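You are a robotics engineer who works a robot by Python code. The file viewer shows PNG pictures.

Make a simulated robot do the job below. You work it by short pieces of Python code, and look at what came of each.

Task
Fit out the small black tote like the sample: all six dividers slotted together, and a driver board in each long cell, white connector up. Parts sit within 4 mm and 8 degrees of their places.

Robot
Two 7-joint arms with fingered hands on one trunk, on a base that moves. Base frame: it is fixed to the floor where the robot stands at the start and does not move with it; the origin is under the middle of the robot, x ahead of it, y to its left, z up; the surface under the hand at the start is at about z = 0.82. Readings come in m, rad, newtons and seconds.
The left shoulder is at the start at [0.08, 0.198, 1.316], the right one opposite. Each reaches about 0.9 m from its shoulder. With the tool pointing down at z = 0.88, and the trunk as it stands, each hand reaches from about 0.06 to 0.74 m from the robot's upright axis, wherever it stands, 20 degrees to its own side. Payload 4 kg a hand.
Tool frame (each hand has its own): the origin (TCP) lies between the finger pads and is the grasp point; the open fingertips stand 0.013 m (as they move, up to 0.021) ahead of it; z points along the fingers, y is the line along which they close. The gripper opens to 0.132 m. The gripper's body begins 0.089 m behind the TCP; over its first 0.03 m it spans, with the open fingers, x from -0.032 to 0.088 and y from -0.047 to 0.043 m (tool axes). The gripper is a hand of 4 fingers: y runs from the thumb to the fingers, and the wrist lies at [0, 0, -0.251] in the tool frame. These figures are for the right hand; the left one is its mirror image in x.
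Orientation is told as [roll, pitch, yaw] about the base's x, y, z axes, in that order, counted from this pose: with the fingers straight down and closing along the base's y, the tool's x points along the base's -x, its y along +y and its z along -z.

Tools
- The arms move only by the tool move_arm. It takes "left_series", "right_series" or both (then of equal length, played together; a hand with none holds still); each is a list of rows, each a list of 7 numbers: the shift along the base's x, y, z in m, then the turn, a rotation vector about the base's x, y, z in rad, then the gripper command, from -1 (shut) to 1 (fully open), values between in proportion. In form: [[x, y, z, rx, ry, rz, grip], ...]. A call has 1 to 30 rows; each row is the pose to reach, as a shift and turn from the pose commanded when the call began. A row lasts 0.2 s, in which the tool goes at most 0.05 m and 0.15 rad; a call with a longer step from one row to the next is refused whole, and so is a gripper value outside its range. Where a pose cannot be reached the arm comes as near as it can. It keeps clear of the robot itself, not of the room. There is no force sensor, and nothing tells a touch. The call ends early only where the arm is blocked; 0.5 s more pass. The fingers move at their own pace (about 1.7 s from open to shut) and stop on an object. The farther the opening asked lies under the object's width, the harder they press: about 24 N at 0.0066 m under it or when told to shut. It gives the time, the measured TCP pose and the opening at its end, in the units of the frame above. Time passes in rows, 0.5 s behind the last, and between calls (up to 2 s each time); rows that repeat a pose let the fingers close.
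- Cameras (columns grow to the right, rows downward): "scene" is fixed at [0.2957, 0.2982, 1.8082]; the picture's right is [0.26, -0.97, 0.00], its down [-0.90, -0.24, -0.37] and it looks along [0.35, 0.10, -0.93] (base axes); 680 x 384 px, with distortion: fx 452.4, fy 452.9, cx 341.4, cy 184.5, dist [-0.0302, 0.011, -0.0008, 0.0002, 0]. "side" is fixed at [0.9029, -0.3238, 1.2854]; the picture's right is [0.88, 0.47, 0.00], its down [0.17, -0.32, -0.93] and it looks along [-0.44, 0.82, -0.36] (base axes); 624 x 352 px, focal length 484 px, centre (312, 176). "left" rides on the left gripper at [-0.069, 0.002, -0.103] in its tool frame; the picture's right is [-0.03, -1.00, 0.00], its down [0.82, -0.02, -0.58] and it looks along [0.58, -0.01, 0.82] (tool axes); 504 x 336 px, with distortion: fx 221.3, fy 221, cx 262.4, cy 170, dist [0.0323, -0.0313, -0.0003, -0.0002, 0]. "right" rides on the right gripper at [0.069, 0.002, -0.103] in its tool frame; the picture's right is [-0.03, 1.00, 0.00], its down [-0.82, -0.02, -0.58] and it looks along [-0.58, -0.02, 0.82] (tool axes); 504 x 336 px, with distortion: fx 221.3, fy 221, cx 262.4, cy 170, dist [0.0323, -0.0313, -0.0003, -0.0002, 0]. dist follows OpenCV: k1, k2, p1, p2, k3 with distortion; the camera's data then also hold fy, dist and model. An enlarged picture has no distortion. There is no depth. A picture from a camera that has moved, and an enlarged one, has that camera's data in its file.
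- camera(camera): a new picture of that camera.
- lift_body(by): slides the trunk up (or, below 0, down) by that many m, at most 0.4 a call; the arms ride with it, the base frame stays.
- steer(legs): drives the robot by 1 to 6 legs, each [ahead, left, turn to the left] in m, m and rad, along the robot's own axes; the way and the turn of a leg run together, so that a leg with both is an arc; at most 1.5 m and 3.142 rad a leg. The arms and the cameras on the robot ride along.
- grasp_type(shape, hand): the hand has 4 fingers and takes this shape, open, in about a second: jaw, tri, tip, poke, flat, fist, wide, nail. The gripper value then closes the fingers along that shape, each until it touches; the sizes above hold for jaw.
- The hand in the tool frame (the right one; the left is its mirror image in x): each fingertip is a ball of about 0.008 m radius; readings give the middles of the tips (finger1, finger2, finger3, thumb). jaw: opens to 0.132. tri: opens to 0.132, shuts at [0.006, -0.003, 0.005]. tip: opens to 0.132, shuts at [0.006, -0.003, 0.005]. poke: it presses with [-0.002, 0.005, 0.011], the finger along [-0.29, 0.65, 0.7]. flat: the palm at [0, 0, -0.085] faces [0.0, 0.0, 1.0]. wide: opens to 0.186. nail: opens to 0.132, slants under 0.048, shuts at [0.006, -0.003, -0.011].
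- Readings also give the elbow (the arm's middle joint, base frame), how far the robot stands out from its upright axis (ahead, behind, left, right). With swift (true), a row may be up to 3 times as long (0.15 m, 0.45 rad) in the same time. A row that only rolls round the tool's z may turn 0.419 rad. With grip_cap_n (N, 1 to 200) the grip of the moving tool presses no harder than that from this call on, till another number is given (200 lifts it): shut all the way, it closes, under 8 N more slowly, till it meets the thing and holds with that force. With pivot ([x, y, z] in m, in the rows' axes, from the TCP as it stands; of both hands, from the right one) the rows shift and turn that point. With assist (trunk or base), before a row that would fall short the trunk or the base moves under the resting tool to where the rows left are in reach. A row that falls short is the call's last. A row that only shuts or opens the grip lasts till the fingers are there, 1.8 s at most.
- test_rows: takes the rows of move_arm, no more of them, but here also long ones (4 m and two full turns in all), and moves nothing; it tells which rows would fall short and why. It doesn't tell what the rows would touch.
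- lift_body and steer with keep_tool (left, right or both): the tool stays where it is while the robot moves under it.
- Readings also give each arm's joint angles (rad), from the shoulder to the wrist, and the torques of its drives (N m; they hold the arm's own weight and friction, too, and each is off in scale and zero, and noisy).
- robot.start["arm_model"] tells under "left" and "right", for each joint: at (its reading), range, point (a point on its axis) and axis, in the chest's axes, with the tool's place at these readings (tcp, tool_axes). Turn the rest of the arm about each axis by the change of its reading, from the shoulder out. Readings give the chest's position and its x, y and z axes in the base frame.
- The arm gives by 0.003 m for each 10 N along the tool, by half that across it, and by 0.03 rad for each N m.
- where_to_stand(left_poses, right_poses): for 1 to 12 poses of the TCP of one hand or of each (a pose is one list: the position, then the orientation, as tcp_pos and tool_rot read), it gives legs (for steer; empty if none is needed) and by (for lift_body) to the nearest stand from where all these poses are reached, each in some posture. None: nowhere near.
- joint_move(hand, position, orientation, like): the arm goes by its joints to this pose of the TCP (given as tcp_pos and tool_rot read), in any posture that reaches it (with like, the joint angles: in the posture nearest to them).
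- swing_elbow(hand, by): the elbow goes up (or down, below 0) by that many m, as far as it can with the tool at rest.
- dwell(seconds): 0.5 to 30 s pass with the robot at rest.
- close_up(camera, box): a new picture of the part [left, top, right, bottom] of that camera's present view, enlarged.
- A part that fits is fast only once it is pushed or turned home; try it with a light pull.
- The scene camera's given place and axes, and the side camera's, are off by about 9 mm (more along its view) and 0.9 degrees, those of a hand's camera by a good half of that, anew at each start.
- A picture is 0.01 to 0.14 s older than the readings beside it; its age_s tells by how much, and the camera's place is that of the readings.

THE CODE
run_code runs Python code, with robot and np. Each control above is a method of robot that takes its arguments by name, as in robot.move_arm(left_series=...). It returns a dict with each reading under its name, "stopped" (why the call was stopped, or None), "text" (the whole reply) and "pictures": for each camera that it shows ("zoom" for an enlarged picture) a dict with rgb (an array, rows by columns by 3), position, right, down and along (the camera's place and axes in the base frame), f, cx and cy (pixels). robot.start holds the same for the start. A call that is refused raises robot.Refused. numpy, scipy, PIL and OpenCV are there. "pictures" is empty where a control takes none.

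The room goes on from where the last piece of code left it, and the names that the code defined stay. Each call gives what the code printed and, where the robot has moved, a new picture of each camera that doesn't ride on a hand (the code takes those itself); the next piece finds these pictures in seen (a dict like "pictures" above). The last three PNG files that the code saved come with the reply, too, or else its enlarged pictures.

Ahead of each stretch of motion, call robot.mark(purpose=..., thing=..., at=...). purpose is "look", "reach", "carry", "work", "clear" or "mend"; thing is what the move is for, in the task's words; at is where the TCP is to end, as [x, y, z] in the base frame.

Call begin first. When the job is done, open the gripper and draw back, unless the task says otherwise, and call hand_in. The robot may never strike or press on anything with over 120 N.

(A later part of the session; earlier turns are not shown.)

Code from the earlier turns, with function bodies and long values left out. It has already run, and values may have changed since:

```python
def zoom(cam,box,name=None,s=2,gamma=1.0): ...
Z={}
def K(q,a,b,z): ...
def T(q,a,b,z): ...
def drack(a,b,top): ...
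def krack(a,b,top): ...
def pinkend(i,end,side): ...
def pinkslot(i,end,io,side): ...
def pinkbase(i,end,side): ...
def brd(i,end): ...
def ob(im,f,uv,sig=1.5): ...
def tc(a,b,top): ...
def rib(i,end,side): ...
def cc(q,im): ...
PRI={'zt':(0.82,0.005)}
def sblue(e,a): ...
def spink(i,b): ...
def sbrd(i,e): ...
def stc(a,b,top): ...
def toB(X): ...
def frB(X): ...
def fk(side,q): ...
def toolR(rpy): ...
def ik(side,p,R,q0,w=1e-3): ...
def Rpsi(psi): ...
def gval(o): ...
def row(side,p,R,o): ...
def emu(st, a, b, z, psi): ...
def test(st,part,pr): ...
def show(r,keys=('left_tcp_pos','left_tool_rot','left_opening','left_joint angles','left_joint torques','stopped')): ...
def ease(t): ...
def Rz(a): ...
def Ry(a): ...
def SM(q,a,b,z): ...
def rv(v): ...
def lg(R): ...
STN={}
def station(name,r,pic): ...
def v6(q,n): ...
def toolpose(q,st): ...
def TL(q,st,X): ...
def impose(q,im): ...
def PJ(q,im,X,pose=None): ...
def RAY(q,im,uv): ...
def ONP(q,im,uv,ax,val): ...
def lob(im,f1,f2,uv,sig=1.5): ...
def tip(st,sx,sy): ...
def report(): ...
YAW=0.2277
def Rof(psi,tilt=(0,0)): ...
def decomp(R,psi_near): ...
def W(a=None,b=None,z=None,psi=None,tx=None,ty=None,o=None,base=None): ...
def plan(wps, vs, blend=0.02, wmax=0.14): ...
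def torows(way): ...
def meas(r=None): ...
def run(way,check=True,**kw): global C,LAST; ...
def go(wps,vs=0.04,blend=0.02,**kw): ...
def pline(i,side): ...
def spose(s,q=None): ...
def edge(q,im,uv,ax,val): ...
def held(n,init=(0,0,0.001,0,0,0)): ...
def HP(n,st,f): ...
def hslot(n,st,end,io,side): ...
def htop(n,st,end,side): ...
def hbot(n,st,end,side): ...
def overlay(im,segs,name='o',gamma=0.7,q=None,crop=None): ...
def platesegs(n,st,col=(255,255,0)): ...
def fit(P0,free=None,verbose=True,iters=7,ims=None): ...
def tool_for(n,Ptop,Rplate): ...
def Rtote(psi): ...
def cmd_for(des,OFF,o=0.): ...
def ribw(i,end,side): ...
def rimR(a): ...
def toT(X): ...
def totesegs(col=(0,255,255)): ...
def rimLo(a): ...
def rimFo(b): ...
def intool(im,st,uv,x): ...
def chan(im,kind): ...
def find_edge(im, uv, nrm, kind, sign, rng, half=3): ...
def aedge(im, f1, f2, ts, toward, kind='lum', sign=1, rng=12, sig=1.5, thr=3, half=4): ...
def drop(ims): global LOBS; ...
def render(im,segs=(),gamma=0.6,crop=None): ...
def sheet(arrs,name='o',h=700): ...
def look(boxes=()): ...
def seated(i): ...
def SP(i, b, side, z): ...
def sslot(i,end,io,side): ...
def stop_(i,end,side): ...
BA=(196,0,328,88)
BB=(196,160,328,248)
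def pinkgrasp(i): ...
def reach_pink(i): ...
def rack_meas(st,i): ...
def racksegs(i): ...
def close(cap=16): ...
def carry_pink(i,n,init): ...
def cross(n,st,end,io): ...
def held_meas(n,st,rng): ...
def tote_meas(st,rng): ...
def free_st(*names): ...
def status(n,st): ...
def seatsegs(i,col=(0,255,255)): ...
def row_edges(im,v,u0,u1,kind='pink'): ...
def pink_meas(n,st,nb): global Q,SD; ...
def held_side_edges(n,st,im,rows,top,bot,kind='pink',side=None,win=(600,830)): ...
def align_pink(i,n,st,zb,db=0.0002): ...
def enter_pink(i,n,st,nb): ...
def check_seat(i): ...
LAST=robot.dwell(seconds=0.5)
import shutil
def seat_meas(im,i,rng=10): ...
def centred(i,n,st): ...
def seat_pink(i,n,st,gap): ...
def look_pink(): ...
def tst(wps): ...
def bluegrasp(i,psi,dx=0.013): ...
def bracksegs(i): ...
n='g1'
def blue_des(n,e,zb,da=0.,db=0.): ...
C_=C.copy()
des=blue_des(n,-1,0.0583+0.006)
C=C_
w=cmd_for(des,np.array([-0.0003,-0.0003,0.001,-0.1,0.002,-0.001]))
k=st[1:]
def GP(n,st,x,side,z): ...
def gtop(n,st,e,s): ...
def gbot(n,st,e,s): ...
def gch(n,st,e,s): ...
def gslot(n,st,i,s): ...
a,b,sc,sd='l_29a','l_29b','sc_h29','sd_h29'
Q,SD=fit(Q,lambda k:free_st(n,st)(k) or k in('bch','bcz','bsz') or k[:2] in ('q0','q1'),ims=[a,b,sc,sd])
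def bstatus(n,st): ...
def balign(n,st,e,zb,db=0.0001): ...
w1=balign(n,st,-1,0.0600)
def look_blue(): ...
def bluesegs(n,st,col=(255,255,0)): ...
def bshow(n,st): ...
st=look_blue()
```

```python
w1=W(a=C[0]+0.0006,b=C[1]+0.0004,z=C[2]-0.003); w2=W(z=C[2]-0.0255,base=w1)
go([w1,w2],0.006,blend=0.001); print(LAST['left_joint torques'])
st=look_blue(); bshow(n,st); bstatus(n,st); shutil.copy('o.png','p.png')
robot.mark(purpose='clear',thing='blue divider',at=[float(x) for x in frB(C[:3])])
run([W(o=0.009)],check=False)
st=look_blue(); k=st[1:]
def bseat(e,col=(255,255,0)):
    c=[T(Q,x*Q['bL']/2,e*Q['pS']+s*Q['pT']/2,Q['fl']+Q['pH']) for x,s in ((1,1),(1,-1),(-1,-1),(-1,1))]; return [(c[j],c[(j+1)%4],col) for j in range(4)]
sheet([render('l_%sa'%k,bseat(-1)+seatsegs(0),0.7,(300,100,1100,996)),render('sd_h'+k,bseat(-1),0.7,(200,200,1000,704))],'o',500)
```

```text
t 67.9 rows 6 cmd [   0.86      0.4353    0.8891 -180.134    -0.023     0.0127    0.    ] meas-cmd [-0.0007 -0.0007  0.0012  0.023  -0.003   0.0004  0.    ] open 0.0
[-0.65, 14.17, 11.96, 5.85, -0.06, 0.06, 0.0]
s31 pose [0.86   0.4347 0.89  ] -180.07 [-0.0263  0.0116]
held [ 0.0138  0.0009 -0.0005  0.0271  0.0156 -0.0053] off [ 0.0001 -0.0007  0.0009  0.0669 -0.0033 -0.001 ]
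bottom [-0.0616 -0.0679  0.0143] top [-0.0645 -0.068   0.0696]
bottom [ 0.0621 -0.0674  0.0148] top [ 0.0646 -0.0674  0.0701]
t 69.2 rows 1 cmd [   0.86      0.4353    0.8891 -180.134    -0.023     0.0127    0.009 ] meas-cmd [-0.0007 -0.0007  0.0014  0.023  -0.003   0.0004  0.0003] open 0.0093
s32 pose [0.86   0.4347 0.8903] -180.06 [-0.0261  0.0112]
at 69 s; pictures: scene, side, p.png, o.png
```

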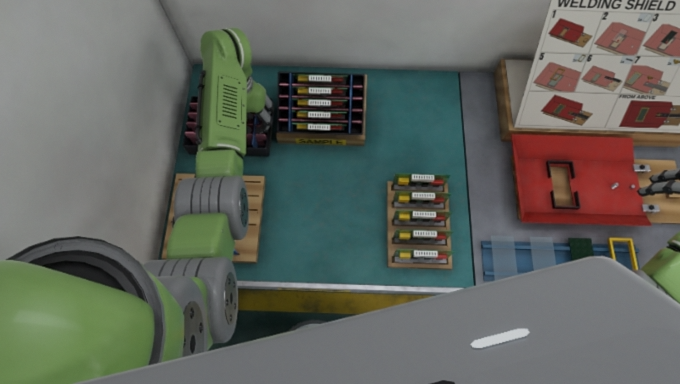

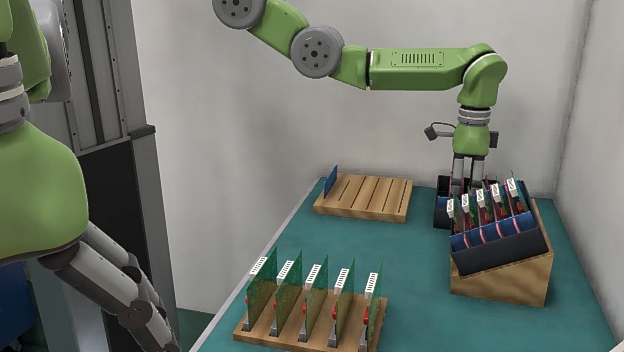

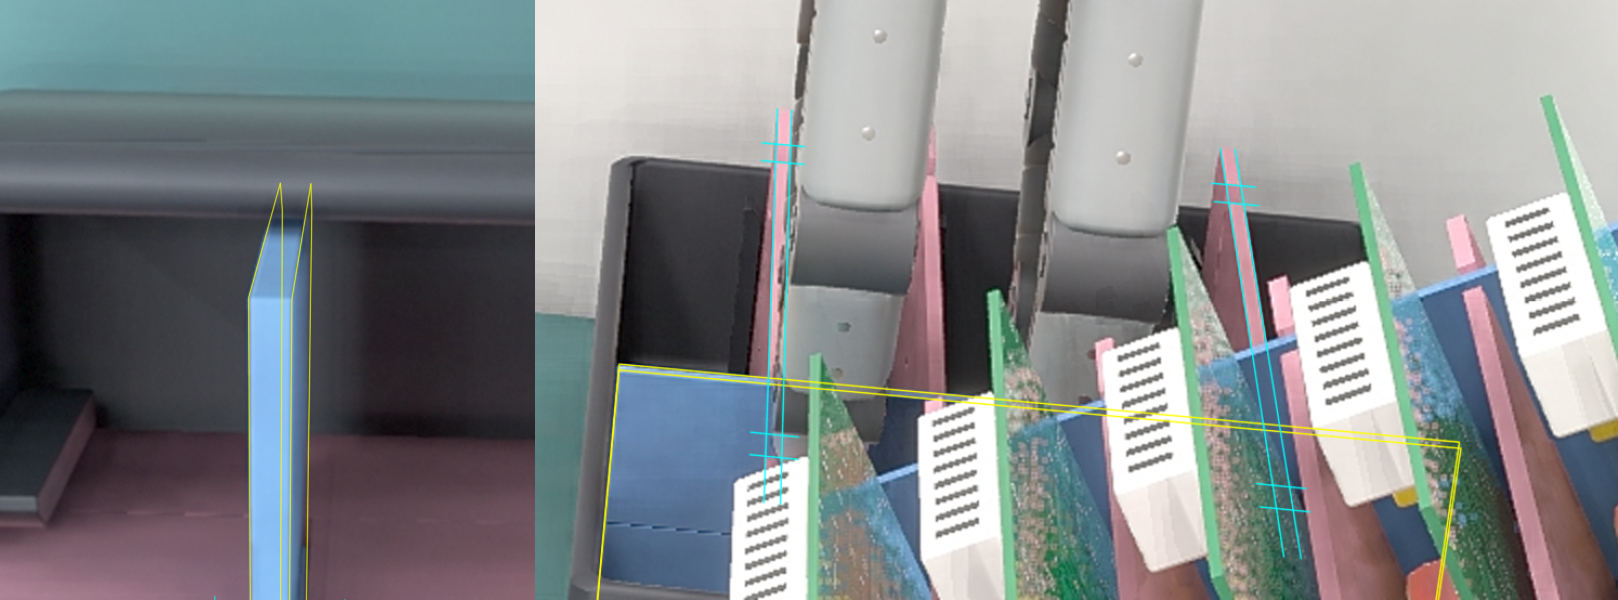

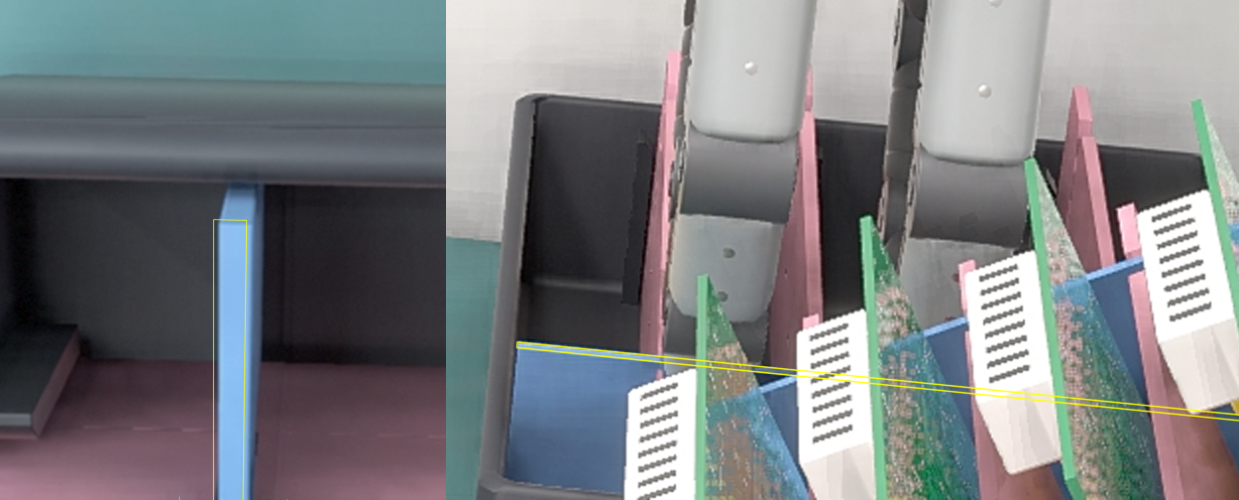

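```python
OFFR=np.array([0.0010,-0.001,0.0003,-0.15,-0.001,-0.002])
w=bluegrasp(0,-90)
robot.mark(purpose='reach',thing='blue divider',at=[float(x) for x in frB(w[:3])])
go([W(z=0.914,o=0.011),W(a=0.80,b=0.45,z=0.916,psi=-165,tx=0,ty=0,o=0.011),W(a=w[0]+0.04,z=0.910,psi=-95,base=w),W(z=0.905,base=w),w],[0.016,0.04,0.045,0.03,0.012],blend=[0.01,0.03,0.02,0.01])
st=look([BA,BB]); k=st[1:]; print(LAST['left_joint angles'])
sheet([render('l_%sa'%k,bracksegs(0),0.8,(450,0,1000,996)),render('l_%sb'%k,bracksegs(0),0.8,(350,0,1100,996))],'o',450)
Z['sc_t5']=zoom('scene',[172,94,285,158])
sheet([render('sc_t5',bseat(-1)+sum([seatsegs(i,(0,255,255))[:2] for i in range(4)],[]),0.6,(100,0,1260,700))],'p',600)
```

```text
t 73.8 rows 16 cmd [  0.5607   0.498    0.88   -90.25     0.001    0.002    0.011 ] meas-cmd [-0.0001 -0.0012  0.0008 -0.0881  0.001  -0.      0.0011] open 0.0121
s33 pose [0.5602 0.4958 0.8801] -90.3 [0.0016 0.0021]
[0.675, -0.634, 0.559, 1.824, 2.375, 2.178, 1.925]
at 74 s; pictures: scene, side, o.png, p.png
```

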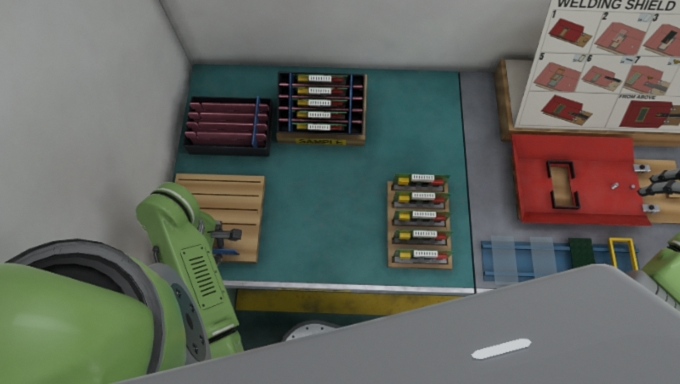

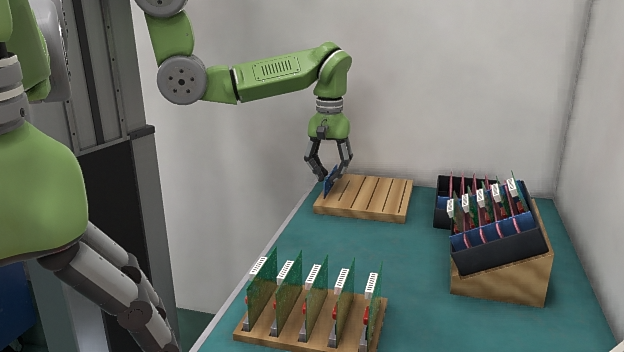

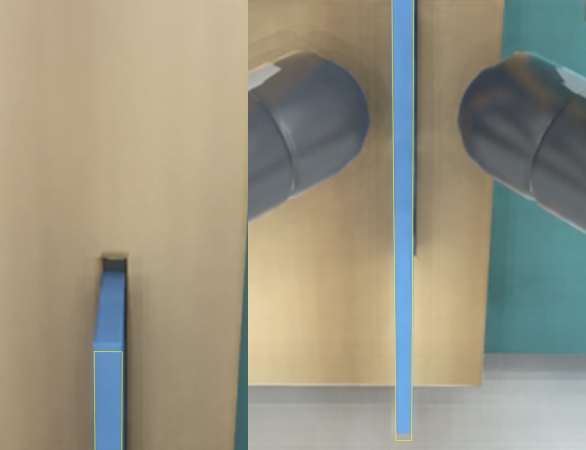

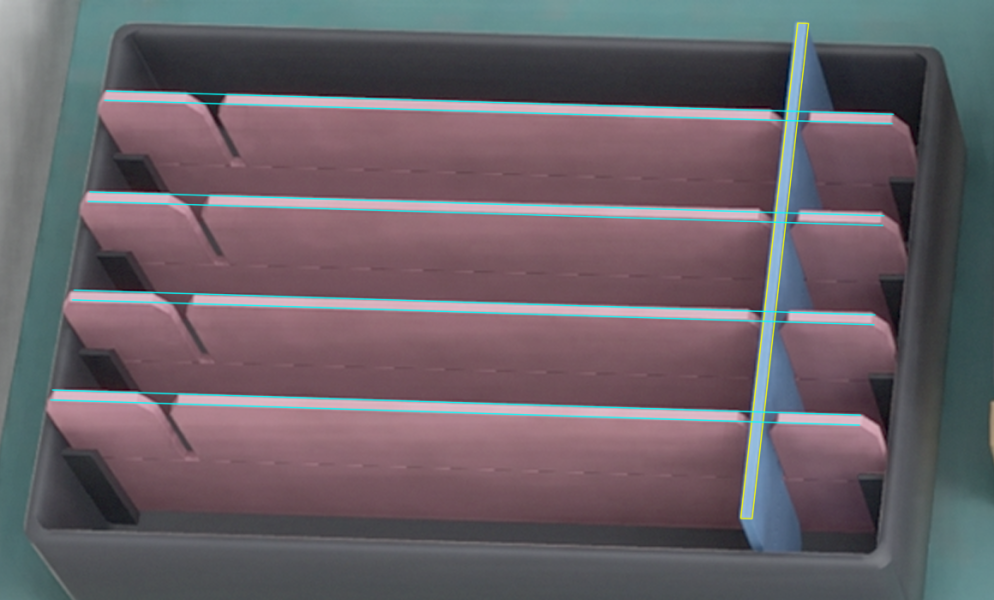

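```python
close()
n='g0'; held(n,(0.0138,0.0005,-0.0002,0.,0.004,-0.005))
C_=C.copy(); C[3]=-180; des=blue_des(n,1,0.0583+0.006); C=C_
w=cmd_for(des,np.array([0.0002,-0.0004,0.0005,-0.15,-0.002,0.001])); print(w)
robot.mark(purpose='carry',thing='blue divider',at=[float(x) for x in frB(des[:3])])
go([W(z=0.903),W(a=C[0]+0.04,z=0.925,psi=-95),W(z=0.951,a=w[0]-0.09,b=0.54,psi=-170,base=w),W(z=0.951,a=w[0]-0.004,b=w[1]-0.002,base=w),w],[0.009,0.025,0.04,0.03,0.012],blend=[0.004,0.02,0.03,0.008])
st=look_blue(); k=st[1:]; print(LAST['left_joint torques'])
sg=bluesegs(n,st)+seatsegs(0)+seatsegs(3)
sheet([render('l_%sa'%k,[],0.7,(400,0,1200,996)),render('l_%sb'%k,[],0.7,(500,0,1000,996))],'o',996)
sheet([render('sd_h'+k,[],0.7,(200,100,1200,500))],'p',400)
```

```text
t 74.9 rows 1 cmd [  0.5607   0.498    0.88   -90.25     0.001    0.002    0.    ] meas-cmd [-0.0007 -0.0009  0.0003 -0.0881  0.001   0.001   0.    ] open 0.0
[   0.85986719    0.57051581    0.93951821 -180.15138444    0.00201104    0.00299998    0.        ]
t 79.7 rows 18 cmd [   0.8599    0.5705    0.9395 -180.1514    0.002     0.003     0.    ] meas-cmd [ 0.0008 -0.0012  0.0012 -0.0265 -0.006  -0.002   0.    ] open 0.0
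s34 pose [0.8607 0.5693 0.9404] -180.16 [-0.0049  0.0016]
[-0.53, 15.65, 12.35, 5.8, -0.06, -0.02, 0.0]
at 80 s; pictures: scene, side, o.png, p.png
```

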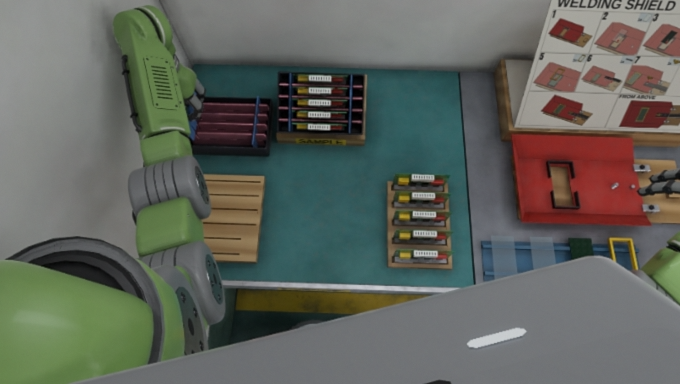

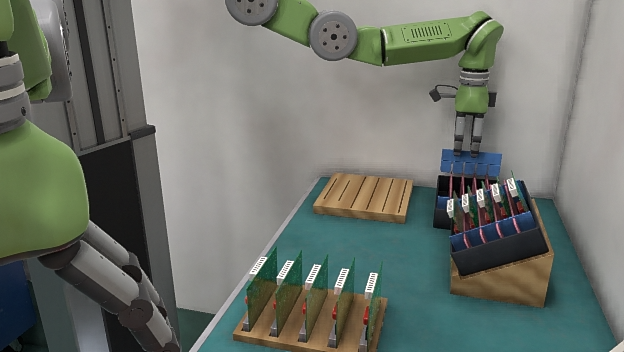

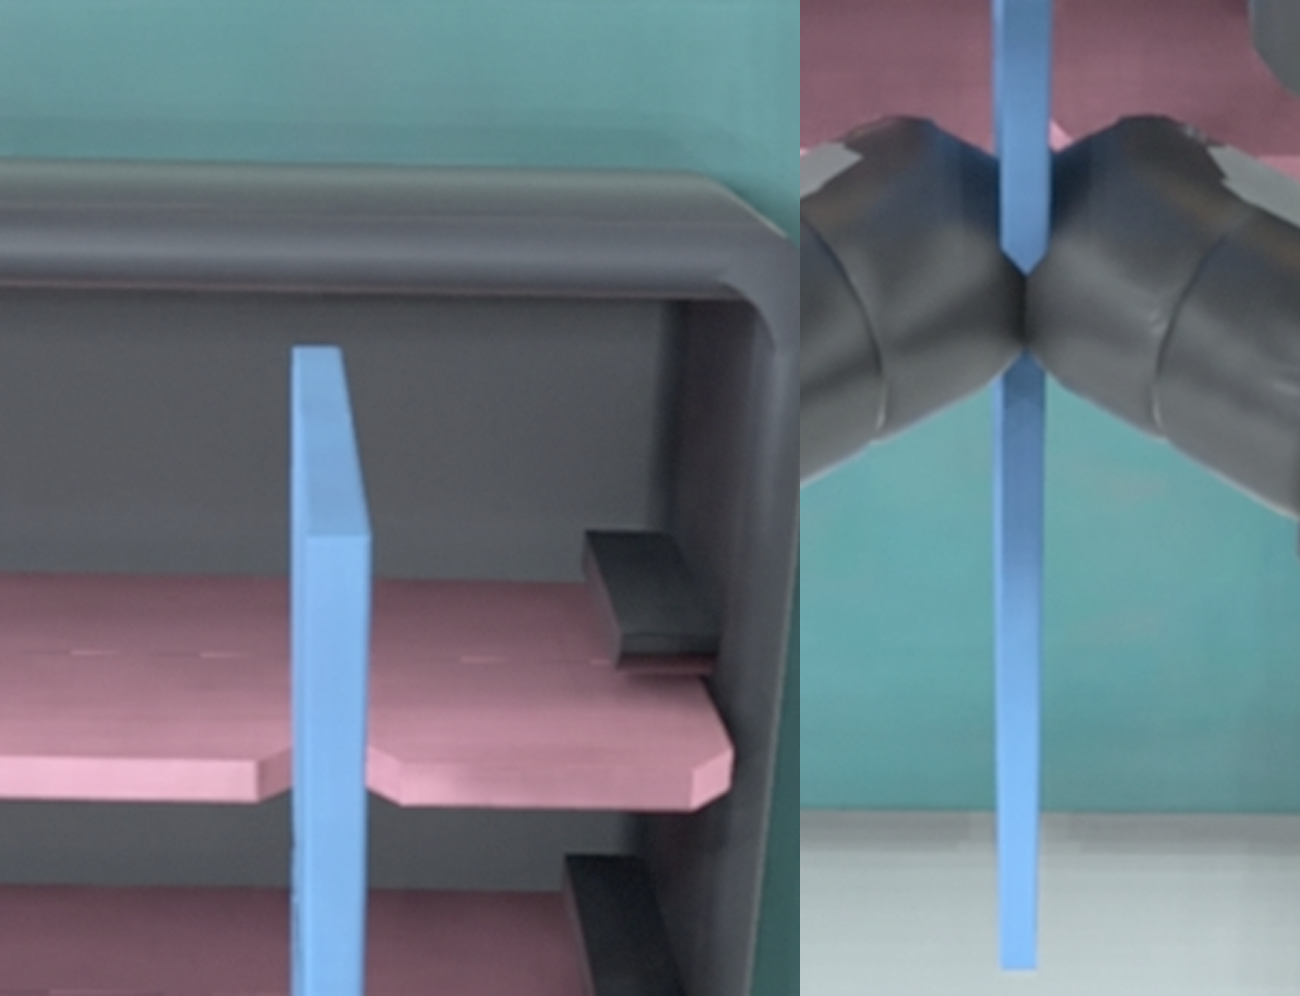

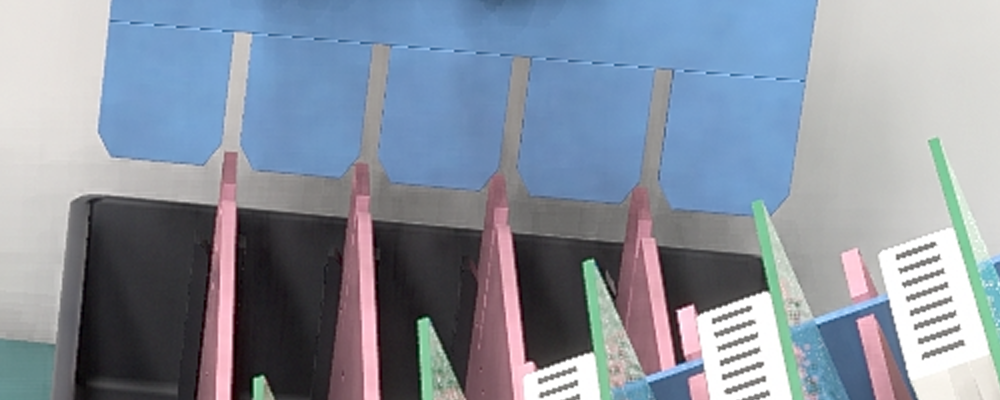

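```python
a,b,sd='l_34a','l_34b','sd_h34'
ob(a,gtop(n,st,-1,1),(709,534),2);ob(a,gtop(n,st,-1,-1),(771,535),2);ob(a,gch(n,st,-1,1),(692,347),2);ob(a,gch(n,st,-1,-1),(739,348),2)
ob(b,gtop(n,st,1,1),(702,969),2);ob(b,gtop(n,st,1,-1),(736,969),2)
for im,s,uv in [(a,1,(706,980)),(a,-1,(763,980)),(b,1,(704,30)),(b,-1,(752,30))]: lob(im,gtop(n,st,-1,s),gtop(n,st,1,s),uv,2)
ob(a,sslot(0,1,-1,-1),(657,762),3);ob(a,sslot(0,1,-1,1),(658,800),3);ob(a,sslot(0,1,1,-1),(801,766),3);ob(a,sslot(0,1,1,1),(802,804),3);ob(a,stop_(0,1,-1),(1094,770),3);ob(a,stop_(0,1,1),(1092,810),3)
lob(b,stop_(3,-1,-1),stop_(3,1,-1),(980,157),2)
for i,uv in enumerate([(442,133),(582,145),(722,157),(864,169)]): ob(sd,gslot(n,st,i,1),uv)
ob(sd,gbot(n,st,-1,1),(309,256));ob(sd,gch(n,st,-1,1),(298,232),2.5);ob(sd,gch(n,st,1,1),(989,295),2.5)
Q,SD=fit(Q,lambda k:free_st(n,st)(k) or k[:2] in ('q0',),ims=[a,b,sd]); bstatus(n,st); print({k:round(float(Q[k]),4) for k in Q if k[:2] in('q0',)})
w1=balign(n,st,1,0.0600,0.0002); print(w1.round(4))
if abs(w1[4])<0.03 and w1[4]>-0.012 and abs(w1[1]-0.57)<0.003:
    run(list(plan([w1],0.01))+[W(z=w1[2]-d,base=w1) for d in (0.002,0.006,0.011,0.017,0.021)])
    st=look_blue(); k=st[1:]; sg=bluesegs(n,st)+seatsegs(0)
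    sheet([render('l_%sa'%k,sg,0.7,(400,100,1200,996)),render('sd_h'+k,sg,0.7,(200,50,1100,450))],'o',500); bstatus(n,st); print(LAST['left_joint torques'])
```

```text
cost 5.2 43
held [ 0.0135 -0.0003  0.0009 -0.0297 -0.0017 -0.0029] off [ 0.0001 -0.0005  0.0012  0.0009 -0.0067  0.0002]
bottom [-0.0625  0.067   0.0642] top [-0.065   0.0688  0.1195]
bottom [0.0611 0.067  0.0636] top [0.0641 0.0689 0.1188]
{'q0a': 0.0001, 'q0b': -0.0001, 'q0r': 0.0055, 'q0y': 0.0013}
[   0.8603    0.5699    0.9355 -180.1801    0.0363   -0.002     0.    ]
at 80 s; pictures: none, as the robot has not moved
```

```python
run(list(plan([w1],0.01))+[W(z=w1[2]-d,base=w1) for d in (0.002,0.006,0.011,0.017,0.021)])
st=look_blue(); k=st[1:]; sg=bluesegs(n,st)+seatsegs(0)
sheet([render('l_%sa'%k,sg,0.7,(400,100,1200,996)),render('sd_h'+k,sg,0.7,(200,50,1100,450))],'o',480); bstatus(n,st); print(LAST['left_joint torques'])
```

```text
t 81.3 rows 6 cmd [   0.8603    0.5699    0.9145 -180.1801    0.0363   -0.002     0.    ] meas-cmd [ 0.0006 -0.002   0.0017  0.0639 -0.0044 -0.0031  0.    ] open 0.0
s35 pose [0.8613 0.5686 0.9153] -180.09 [ 0.0312 -0.0044]
held [ 0.0135 -0.0003  0.0009 -0.0297 -0.0017 -0.0029] off [ 0.001  -0.0012  0.0007  0.0925 -0.0052 -0.0024]
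bottom [-0.0608  0.0675  0.0384] top [-0.0637  0.0674  0.0937]
bottom [0.0628 0.0677 0.0388] top [0.0654 0.0676 0.094 ]
[-0.72, 16.41, 12.07, 5.55, 0.03, -0.18, 0.02]
at 81 s; pictures: scene, side, o.png
```

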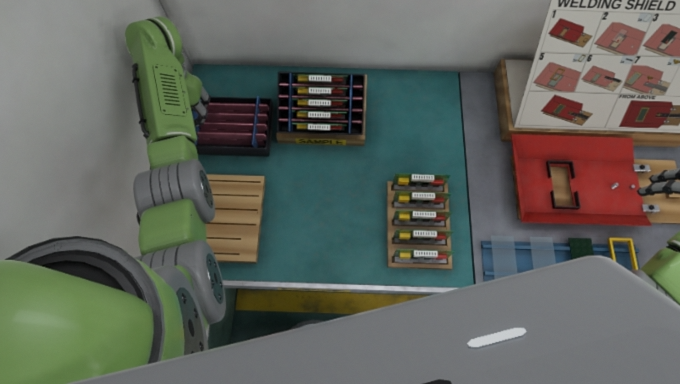

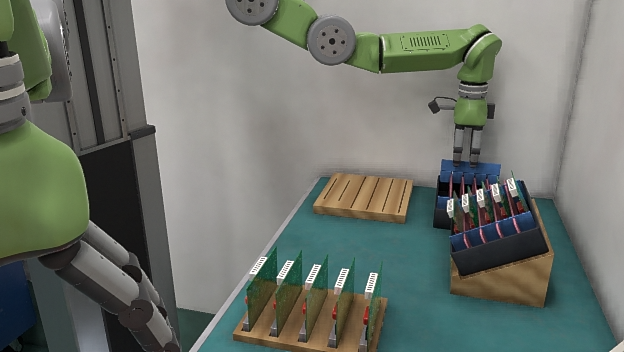

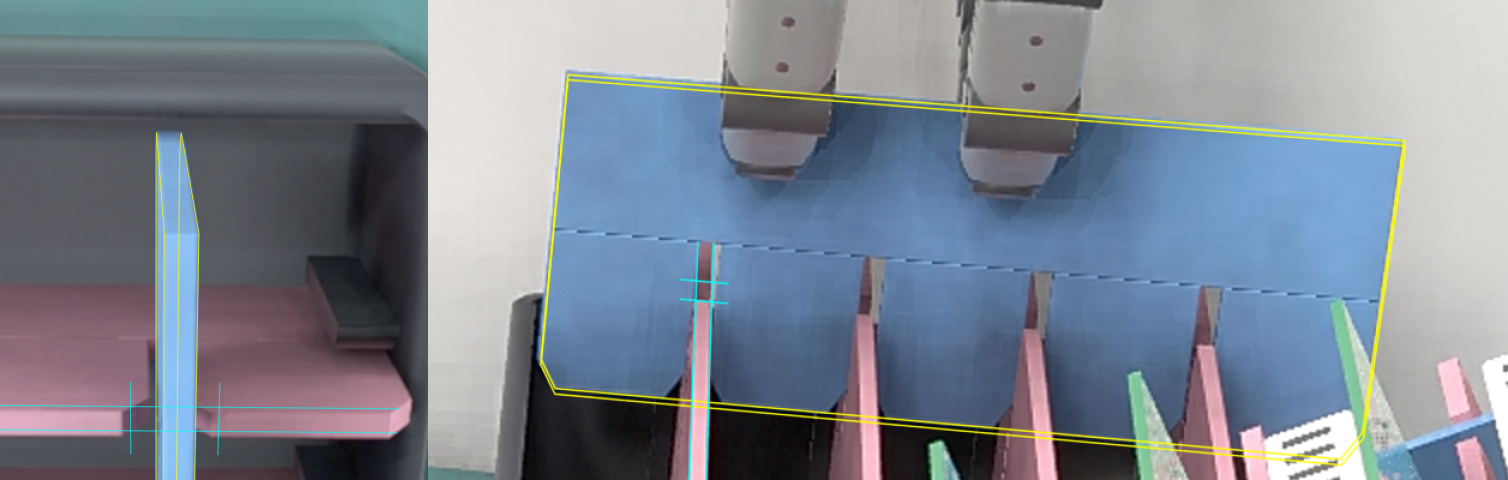

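```python
w1=W(a=C[0]-0.0005,b=C[1]+0.0002,z=C[2]-0.003); w2=W(z=C[2]-0.0255,base=w1)
go([w1,w2],0.006,blend=0.001); print(LAST['left_joint torques'])
robot.mark(purpose='clear',thing='blue divider',at=[float(x) for x in frB(C[:3])])
run([W(o=0.009)],check=False)
st=look_blue(); k=st[1:]
sheet([render('l_%sa'%k,bseat(1)+seatsegs(0),0.7,(400,100,1200,996)),render('sd_h'+k,bseat(1),0.7,(200,100,1100,500))],'o',480)
# the board's section, from the earlier side picture of the rack
kb=toB(K(Q,0,0,0)); print('board rack',kb, 'k0',Q['k0'],Q['kp'],Q['gZ'])
def inK(X): return (Rz(-Q['kyaw'])@(frB(X)-K(Q,0,0,0))*1000).round(1)
a2=toB(K(Q,Q['k0']+2*Q['kp'],0,0))[0]; print('pcb2',1000*(Q['k0']+2*Q['kp']))
zt_=Q['zt']+Q['gZ']
for nm,im,uv,ax,val in [('conn top near-left','sc_brd1',(602,519),2,zt_),('conn top near-left2','sc_brd1',(601,571),2,zt_),('conn top right','sc_brd1',(873,528),2,zt_),('conn right2','sc_brd1',(874,578),2,zt_),
   ('conn side top outer','sd_brd',(567,246),1,kb[1]-0.0245),('conn side bottom outer','sd_brd',(567,291),1,kb[1]-0.0245),('conn far end','sd_brd',(626,128),1,kb[1]+0.0245),
   ('sink top outer','sd_brd',(527,579),1,kb[1]-0.056),('sink top pcb','sd_brd',(570,584),1,kb[1]-0.056),('sink low','sd_brd',(527,634),1,kb[1]-0.056),('red outer','sd_brd',(546,430),1,kb[1]-0.048),
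   ('pocket near','sd_brd',(516,633),1,kb[1]-0.0605),('pocket far','sd_brd',(580,644),1,kb[1]-0.0605),('pcb end','sd_brd',(569,350),1,kb[1]-0.06),('pcb end2','sd_brd',(576,351),1,kb[1]-0.06)]:
    print(nm,inK(ONP(Q,im,uv,ax,val)))
for nm,uv in [('yellow top outer',(438,596)),('yellow bottom outer',(427,627))]:
    print(nm,[inK(ONP(Q,'sc_brd1',uv,0,a2-d)) for d in (0.011,0.012,0.013)])
print({k:round(float(Q[k]),4) for k in ('sg0','sg00','sg4','sgZ','rp')})
```

```text
t 82.9 rows 6 cmd [   0.8598    0.5701    0.889  -180.1801    0.0363   -0.002     0.    ] meas-cmd [-0.0003 -0.0013  0.0004  0.0642 -0.0024 -0.0031  0.    ] open 0.0
[-0.72, 16.16, 11.75, 5.45, 0.0, -0.11, 0.03]
t 84.3 rows 1 cmd [   0.8598    0.5701    0.889  -180.1801    0.0363   -0.002     0.009 ] meas-cmd [-0.0002 -0.0014  0.0006  0.0642 -0.0024 -0.0031  0.0005] open 0.0095
s36 pose [0.8603 0.5686 0.8893] -180.12 [ 0.0328 -0.0054]
board rack [0.64712379 0.04907008 0.82060815] k0 -0.07847341678567643 0.04209944440768276 0.08306593177970316
pcb2 5.725472029689094
conn top near-left [ 4.6 23.7 83.1]
conn top near-left2 [-5.  24.2 83.1]
conn top right [  4.4 -24.   83.1]
conn right2 [ -4.8 -23.7  83.1]
conn side top outer [ -5.7 -24.5  83. ]
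conn side bottom outer [ -5.9 -24.5  71.7]
conn far end [-6.2 24.5 82.6]
sink top outer [ -5.9 -56.   21.1]
sink top pcb [  3.5 -56.   21.8]
sink low [ -6.2 -56.    6.7]
red outer [ -3.7 -48.   53.4]
pocket near [ -7.2 -60.5  10.4]
pocket far [  6.8 -60.5  10.7]
pcb end [  5.1 -60.   83.2]
pcb end2 [  6.5 -60.   83.2]
yellow top outer [array([-5.3, 50.6, 66.2]), array([-6.3, 51. , 69.3]), array([-7.3, 51.5, 72.5])]
yellow bottom outer [array([-5.3, 50.2, 47.2]), array([-6.3, 50.7, 50.4]), array([-7.3, 51.1, 53.7])]
{'sg0': -0.0467, 'sg00': -0.0472, 'sg4': 0.0583, 'sgZ': 0.0829, 'rp': 0.0261}
at 84 s; pictures: scene, side, o.png
```

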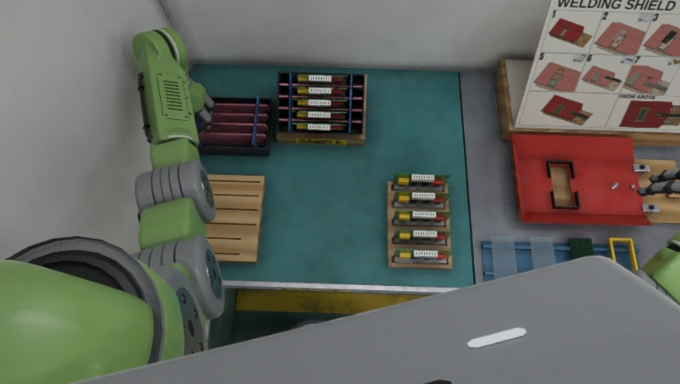

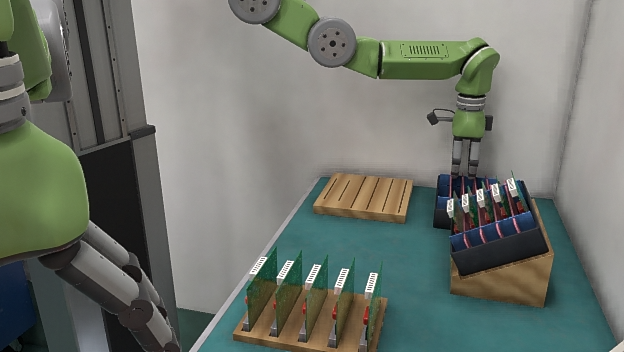

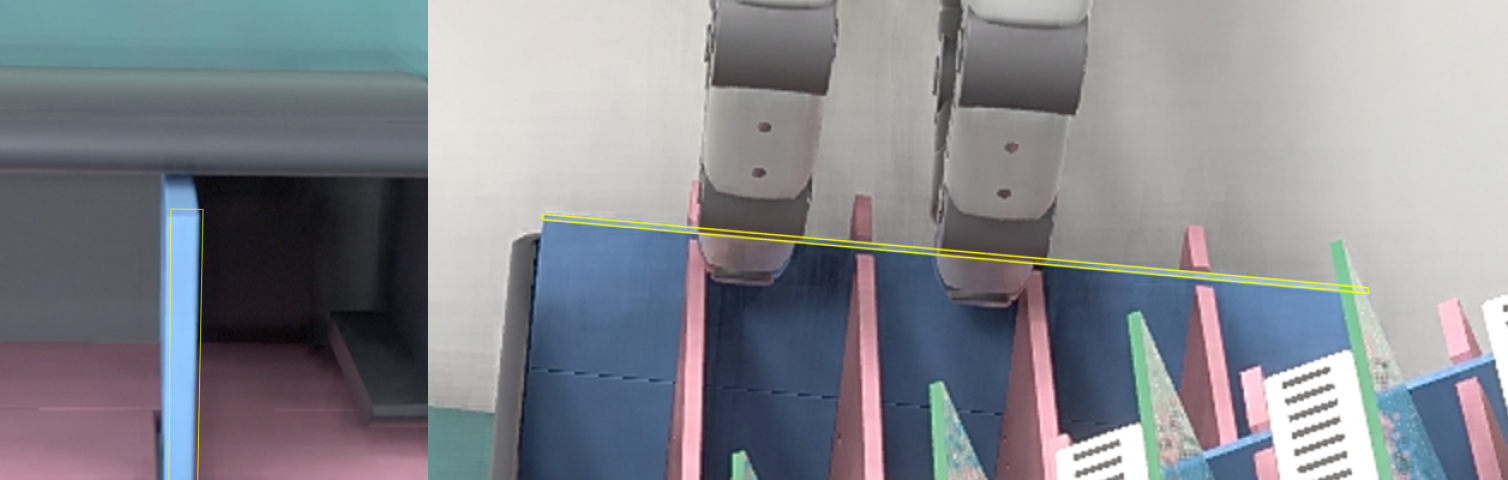

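```python
def brdtop(i): return toB(K(Q,Q['k0']+i*Q['kp']-0.0053,0,Q['gZ']))
OFFK=np.array([0.,-0.0008,0.0008,-0.1,0.,0.])
g=brdtop(4); w=np.r_[np.array([g[0],g[1],g[2]+0.019,-270,0,0])-OFFK,0.018]
robot.mark(purpose='reach',thing='driver board',at=[float(x) for x in frB([g[0],g[1],g[2]+0.0015])])
go([W(z=0.914,b=C[1]-0.002,o=0.011),W(a=0.82,b=0.52,z=0.922,psi=-188,tx=0,ty=0,o=0.014),W(a=0.735,b=0.40,z=0.93,psi=-225,base=w),W(b=w[1]+0.03,z=0.932,base=w),w],[0.016,0.035,0.045,0.045,0.02],blend=[0.01,0.03,0.06,0.025])
st=look([(196,0,328,88),(176,80,348,195)]); k=st[1:]
Z['sd_h'+k]=zoom('side',[320,235,426,295])
sheet([render('l_%sa'%k,[],0.8,(300,0,1200,996)),render('l_%sb'%k,[],0.8,(300,0,1200,996))],'o',996)
Z['sc_t6']=zoom('scene',[172,94,285,158])
sheet([render('sc_t6',bseat(-1)+bseat(1),0.6,(100,0,1260,700))],'p',500)
```

```text
t 88.9 rows 18 cmd [   0.7317    0.0499    0.9219 -269.9       0.        0.        0.018 ] meas-cmd [ 0.0001 -0.0008 -0.0001 -0.1286 -0.001   0.005  -0.0015] open 0.0165
s37 pose [0.7325 0.0485 0.9217] -269.96 [-0.001   0.0061]
at 89 s; pictures: scene, side, o.png, p.png
```

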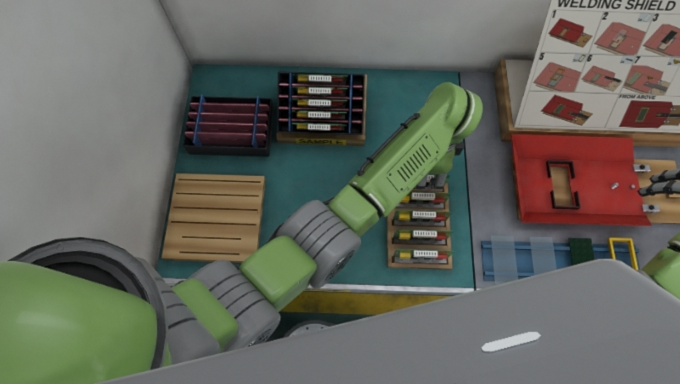

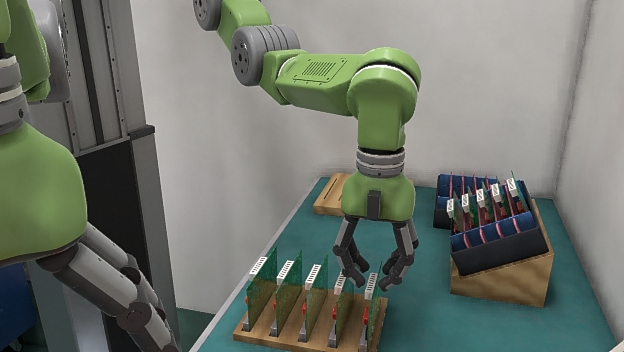

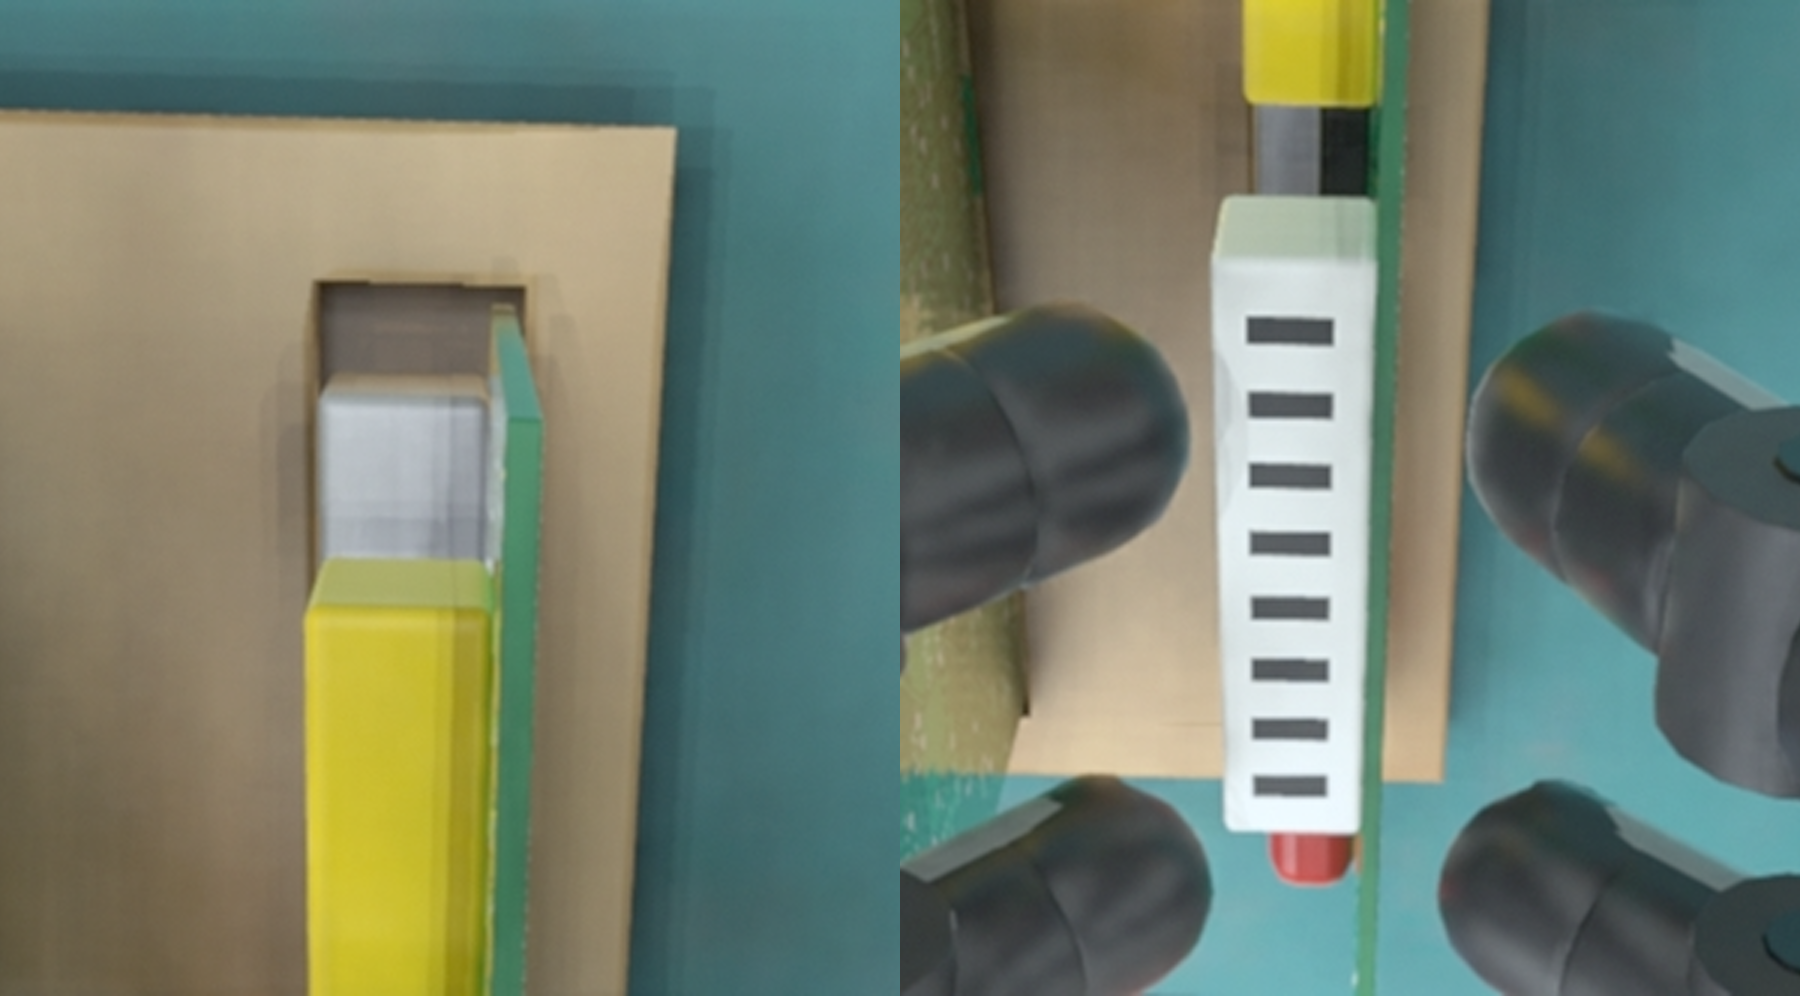

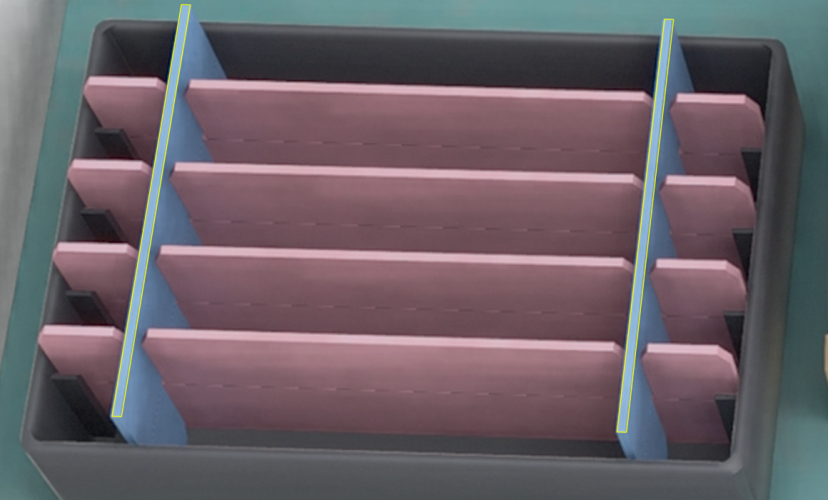

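```python
Q.update(cF=0.0114,cL=0.024,c1=0.0178,kb4=0.,ka4=0.); PRI['kb4']=(0,0.0003); PRI['ka4']=(0,0.0003)
def KB(i,da,b,dz=0): return lambda q:K(q,q['k0']+i*q['kp']+(da(q) if callable(da) else da),(b(q) if callable(b) else b),q['gZ']-dz)
a,b='l_37a','l_37b'
ob(a,KB(4,0,lambda q:q['gL']/2),(825,418),2.5); ob(a,krack(1,1,1),(977,127),2); ob(b,krack(1,-1,1),(843,781),2)
ob(b,KB(4,lambda q:-q['cF'],lambda q:q['cL']),(612,259),2.5); ob(b,KB(4,lambda q:-q['cF'],lambda q:-q['cL']),(625,831),2.5)
ob(b,KB(4,-0.0008,lambda q:q['cL']),(778,259),2.5); ob(b,KB(4,-0.0008,lambda q:-q['cL']),(759,831),2.5)
for im,uv in [(b,(808,30)),(b,(775,980)),(a,(826,980))]: lob(im,KB(4,0.0008,0.06),KB(4,0.0008,-0.06),uv,2)
Q['c2']=0.006
ob(b,KB(4,lambda q:-q['c2'],lambda q:q['c1']),(691,330),2);ob(b,KB(4,lambda q:-q['c2'],lambda q:-q['c1']),(690,786),2)
Q,SD=fit(Q,lambda k:free_st('s37')(k) or k in('kx','ky','kyaw','cF','cL','c1','c2','k0'),ims=[a,b,'sc_brd1','sc_brd2','sd_brd'])
print({k:round(float(Q[k]),4) for k in ('cF','cL','c1','c2','kyaw','gZ')},brdtop(4).round(4),spose('s37').round(4))
for nm,uv,z in [('sink end front',(622,400),0.021),('sink end back',(788,400),0.021),('sink bottom',(628,376),0.003),('pcb bottom',(803,306),0.003),('yellow front',(605,612),0.052)]: print(nm,inK(ONP(Q,a,uv,2,Q['zt']+z))-[1000*(Q['k0']+4*Q['kp']),0,0])
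OFFK=spose('s37')-STN['s37']['C'][:6]; print(OFFK.round(4))
def brdgrasp(i,h=0.0015):
    g=brdtop(i); return np.r_[np.array([g[0],g[1],g[2]+h,-270+np.degrees(Q['kyaw']-YAW),0,0])-OFFK,0.018]
w=brdgrasp(4)
run(list(plan([w],0.012))+[W(o=0,base=w)],grip_cap_n=16); print(LAST['left_fingertips'])
BK=[(196,0,328,88),(176,80,348,195)]
st=look(BK); k=st[1:]; Z['sd_h'+k]=zoom('side',[320,245,426,305])
sheet([render('l_%sa'%k,[],0.8,(450,200,1000,996)),render('l_%sb'%k,[],0.8,(400,0,1000,996)),render('sd_h'+k,[],0.8,(200,0,1100,704))],'o',600)
```

```text
cost 11.2 75
{'cF': 0.0118, 'cL': 0.0239, 'c1': 0.0191, 'c2': 0.0065, 'kyaw': 0.2278, 'gZ': 0.0831} [0.7317 0.0491 0.9037] [   0.7337    0.0478    0.9215 -269.8477   -0.0021    0.0078]
sink end front [-11.69156455  55.8         21.        ]
sink end back [-1.19156455 56.         21.        ]
sink bottom [-12.19156455  55.8          3.        ]
pcb bottom [-0.19156455 60.1         3.        ]
yellow front [-11.19156455  48.1         52.        ]
[ 0.0019 -0.0021 -0.0003  0.0523 -0.0021  0.0078]
t 91.0 rows 4 cmd [   0.7298    0.0512    0.9055 -270.0478    0.0021   -0.0078    0.    ] meas-cmd [ 0.0006 -0.0006  0.0013 -0.0952 -0.0031  0.0048  0.0089] open 0.0089
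[[-0.0179, 0.0118, 0.0049], [0.0174, 0.0116, 0.0058], [0.0178, -0.0109, 0.0054], [-0.0181, -0.0113, 0.0041]]
s38 pose [0.7313 0.0501 0.906 ] -269.93 [-0.0014 -0.002 ]
at 91 s; pictures: scene, side, o.png
```

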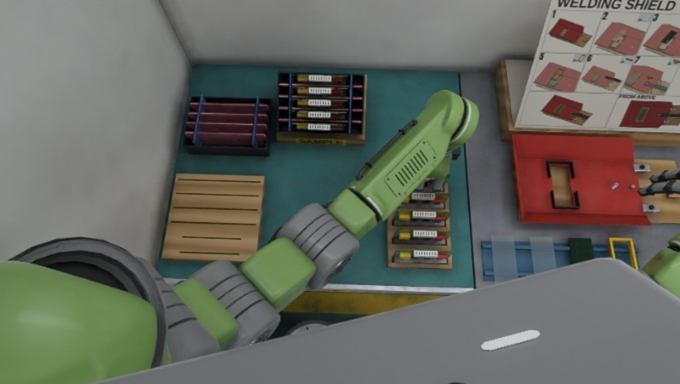

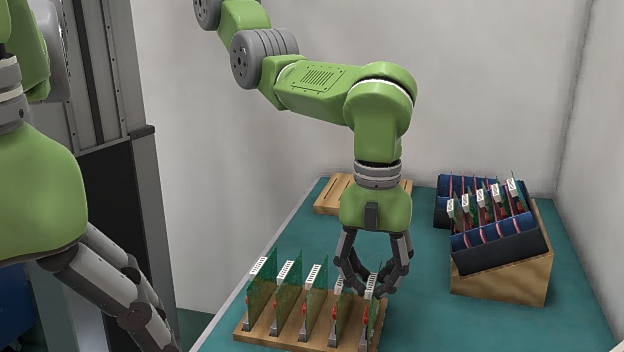

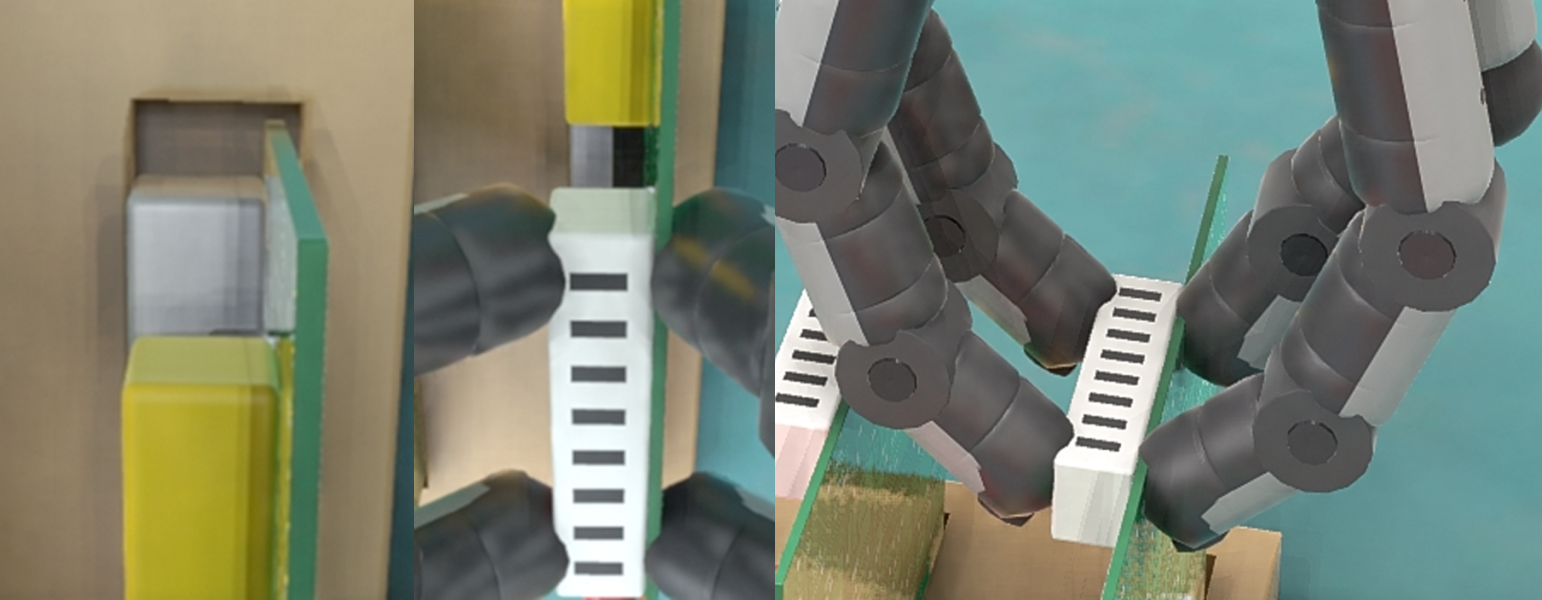

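```python
CELL=[-0.0527,-0.0261,0.,0.0261,0.0528]
robot.mark(purpose='carry',thing='driver board',at=[float(x) for x in T(Q,CELL[4],0,0.085)])
go([W(z=C[2]+0.022)],0.008)
st=look(BK); k=st[1:]
def BP(n,st,x,y,z): return HP(n,st,lambda q:(x,y,z))
def brd_edges(P):
    yb,yp,yf=-0.0063,-0.0047,0.0063
    return dict(pcb_back=(P(-0.06,yb,0),P(0.06,yb,0)),pcb_end=(P(-0.06,yb,0),P(-0.06,yp,0)),pcb_endv=(P(-0.06,yb,0),P(-0.06,yb,0.08)),
      con_front=(P(-0.0239,yf,0),P(0.0239,yf,0)),con_back=(P(-0.0239,yp,0),P(0.0239,yp,0)),con_near=(P(-0.0239,yp,0),P(-0.0239,yf,0)),con_far=(P(0.0239,yp,0),P(0.0239,yf,0)),
      sink_front=(P(-0.056,0.0063,0.062),P(-0.045,0.0063,0.062)),sink_end=(P(-0.056,yp,0.062),P(-0.056,0.0063,0.062)),
      yel_front=(P(-0.048,0.0057,0.031),P(-0.028,0.0057,0.031)))
def brdsegs(n,st,col=(255,0,255)):
    E=brd_edges(lambda x,y,z:BP(n,st,x,y,z)); return [(a(Q),b(Q),col) for a,b in E.values()]
n='k4'; held(n,(0.001,0.,0.0022,0.,0.,0.))
sheet([render('l_%sa'%k,brdsegs(n,st),0.8,(450,200,1000,996)),render('l_%sb'%k,brdsegs(n,st),0.8,(400,0,1000,996))],'o',600)
```

```text
t 92.1 rows 4 cmd [   0.7298    0.0512    0.9275 -270.0478    0.0021   -0.0078    0.    ] meas-cmd [-0.0006 -0.0009 -0.0007 -0.0952 -0.0031  0.0048  0.009 ] open 0.009
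s39 pose [0.7302 0.0505 0.9272] -269.98 [-0.0011 -0.003 ]
at 92 s; pictures: scene, side, o.png
```

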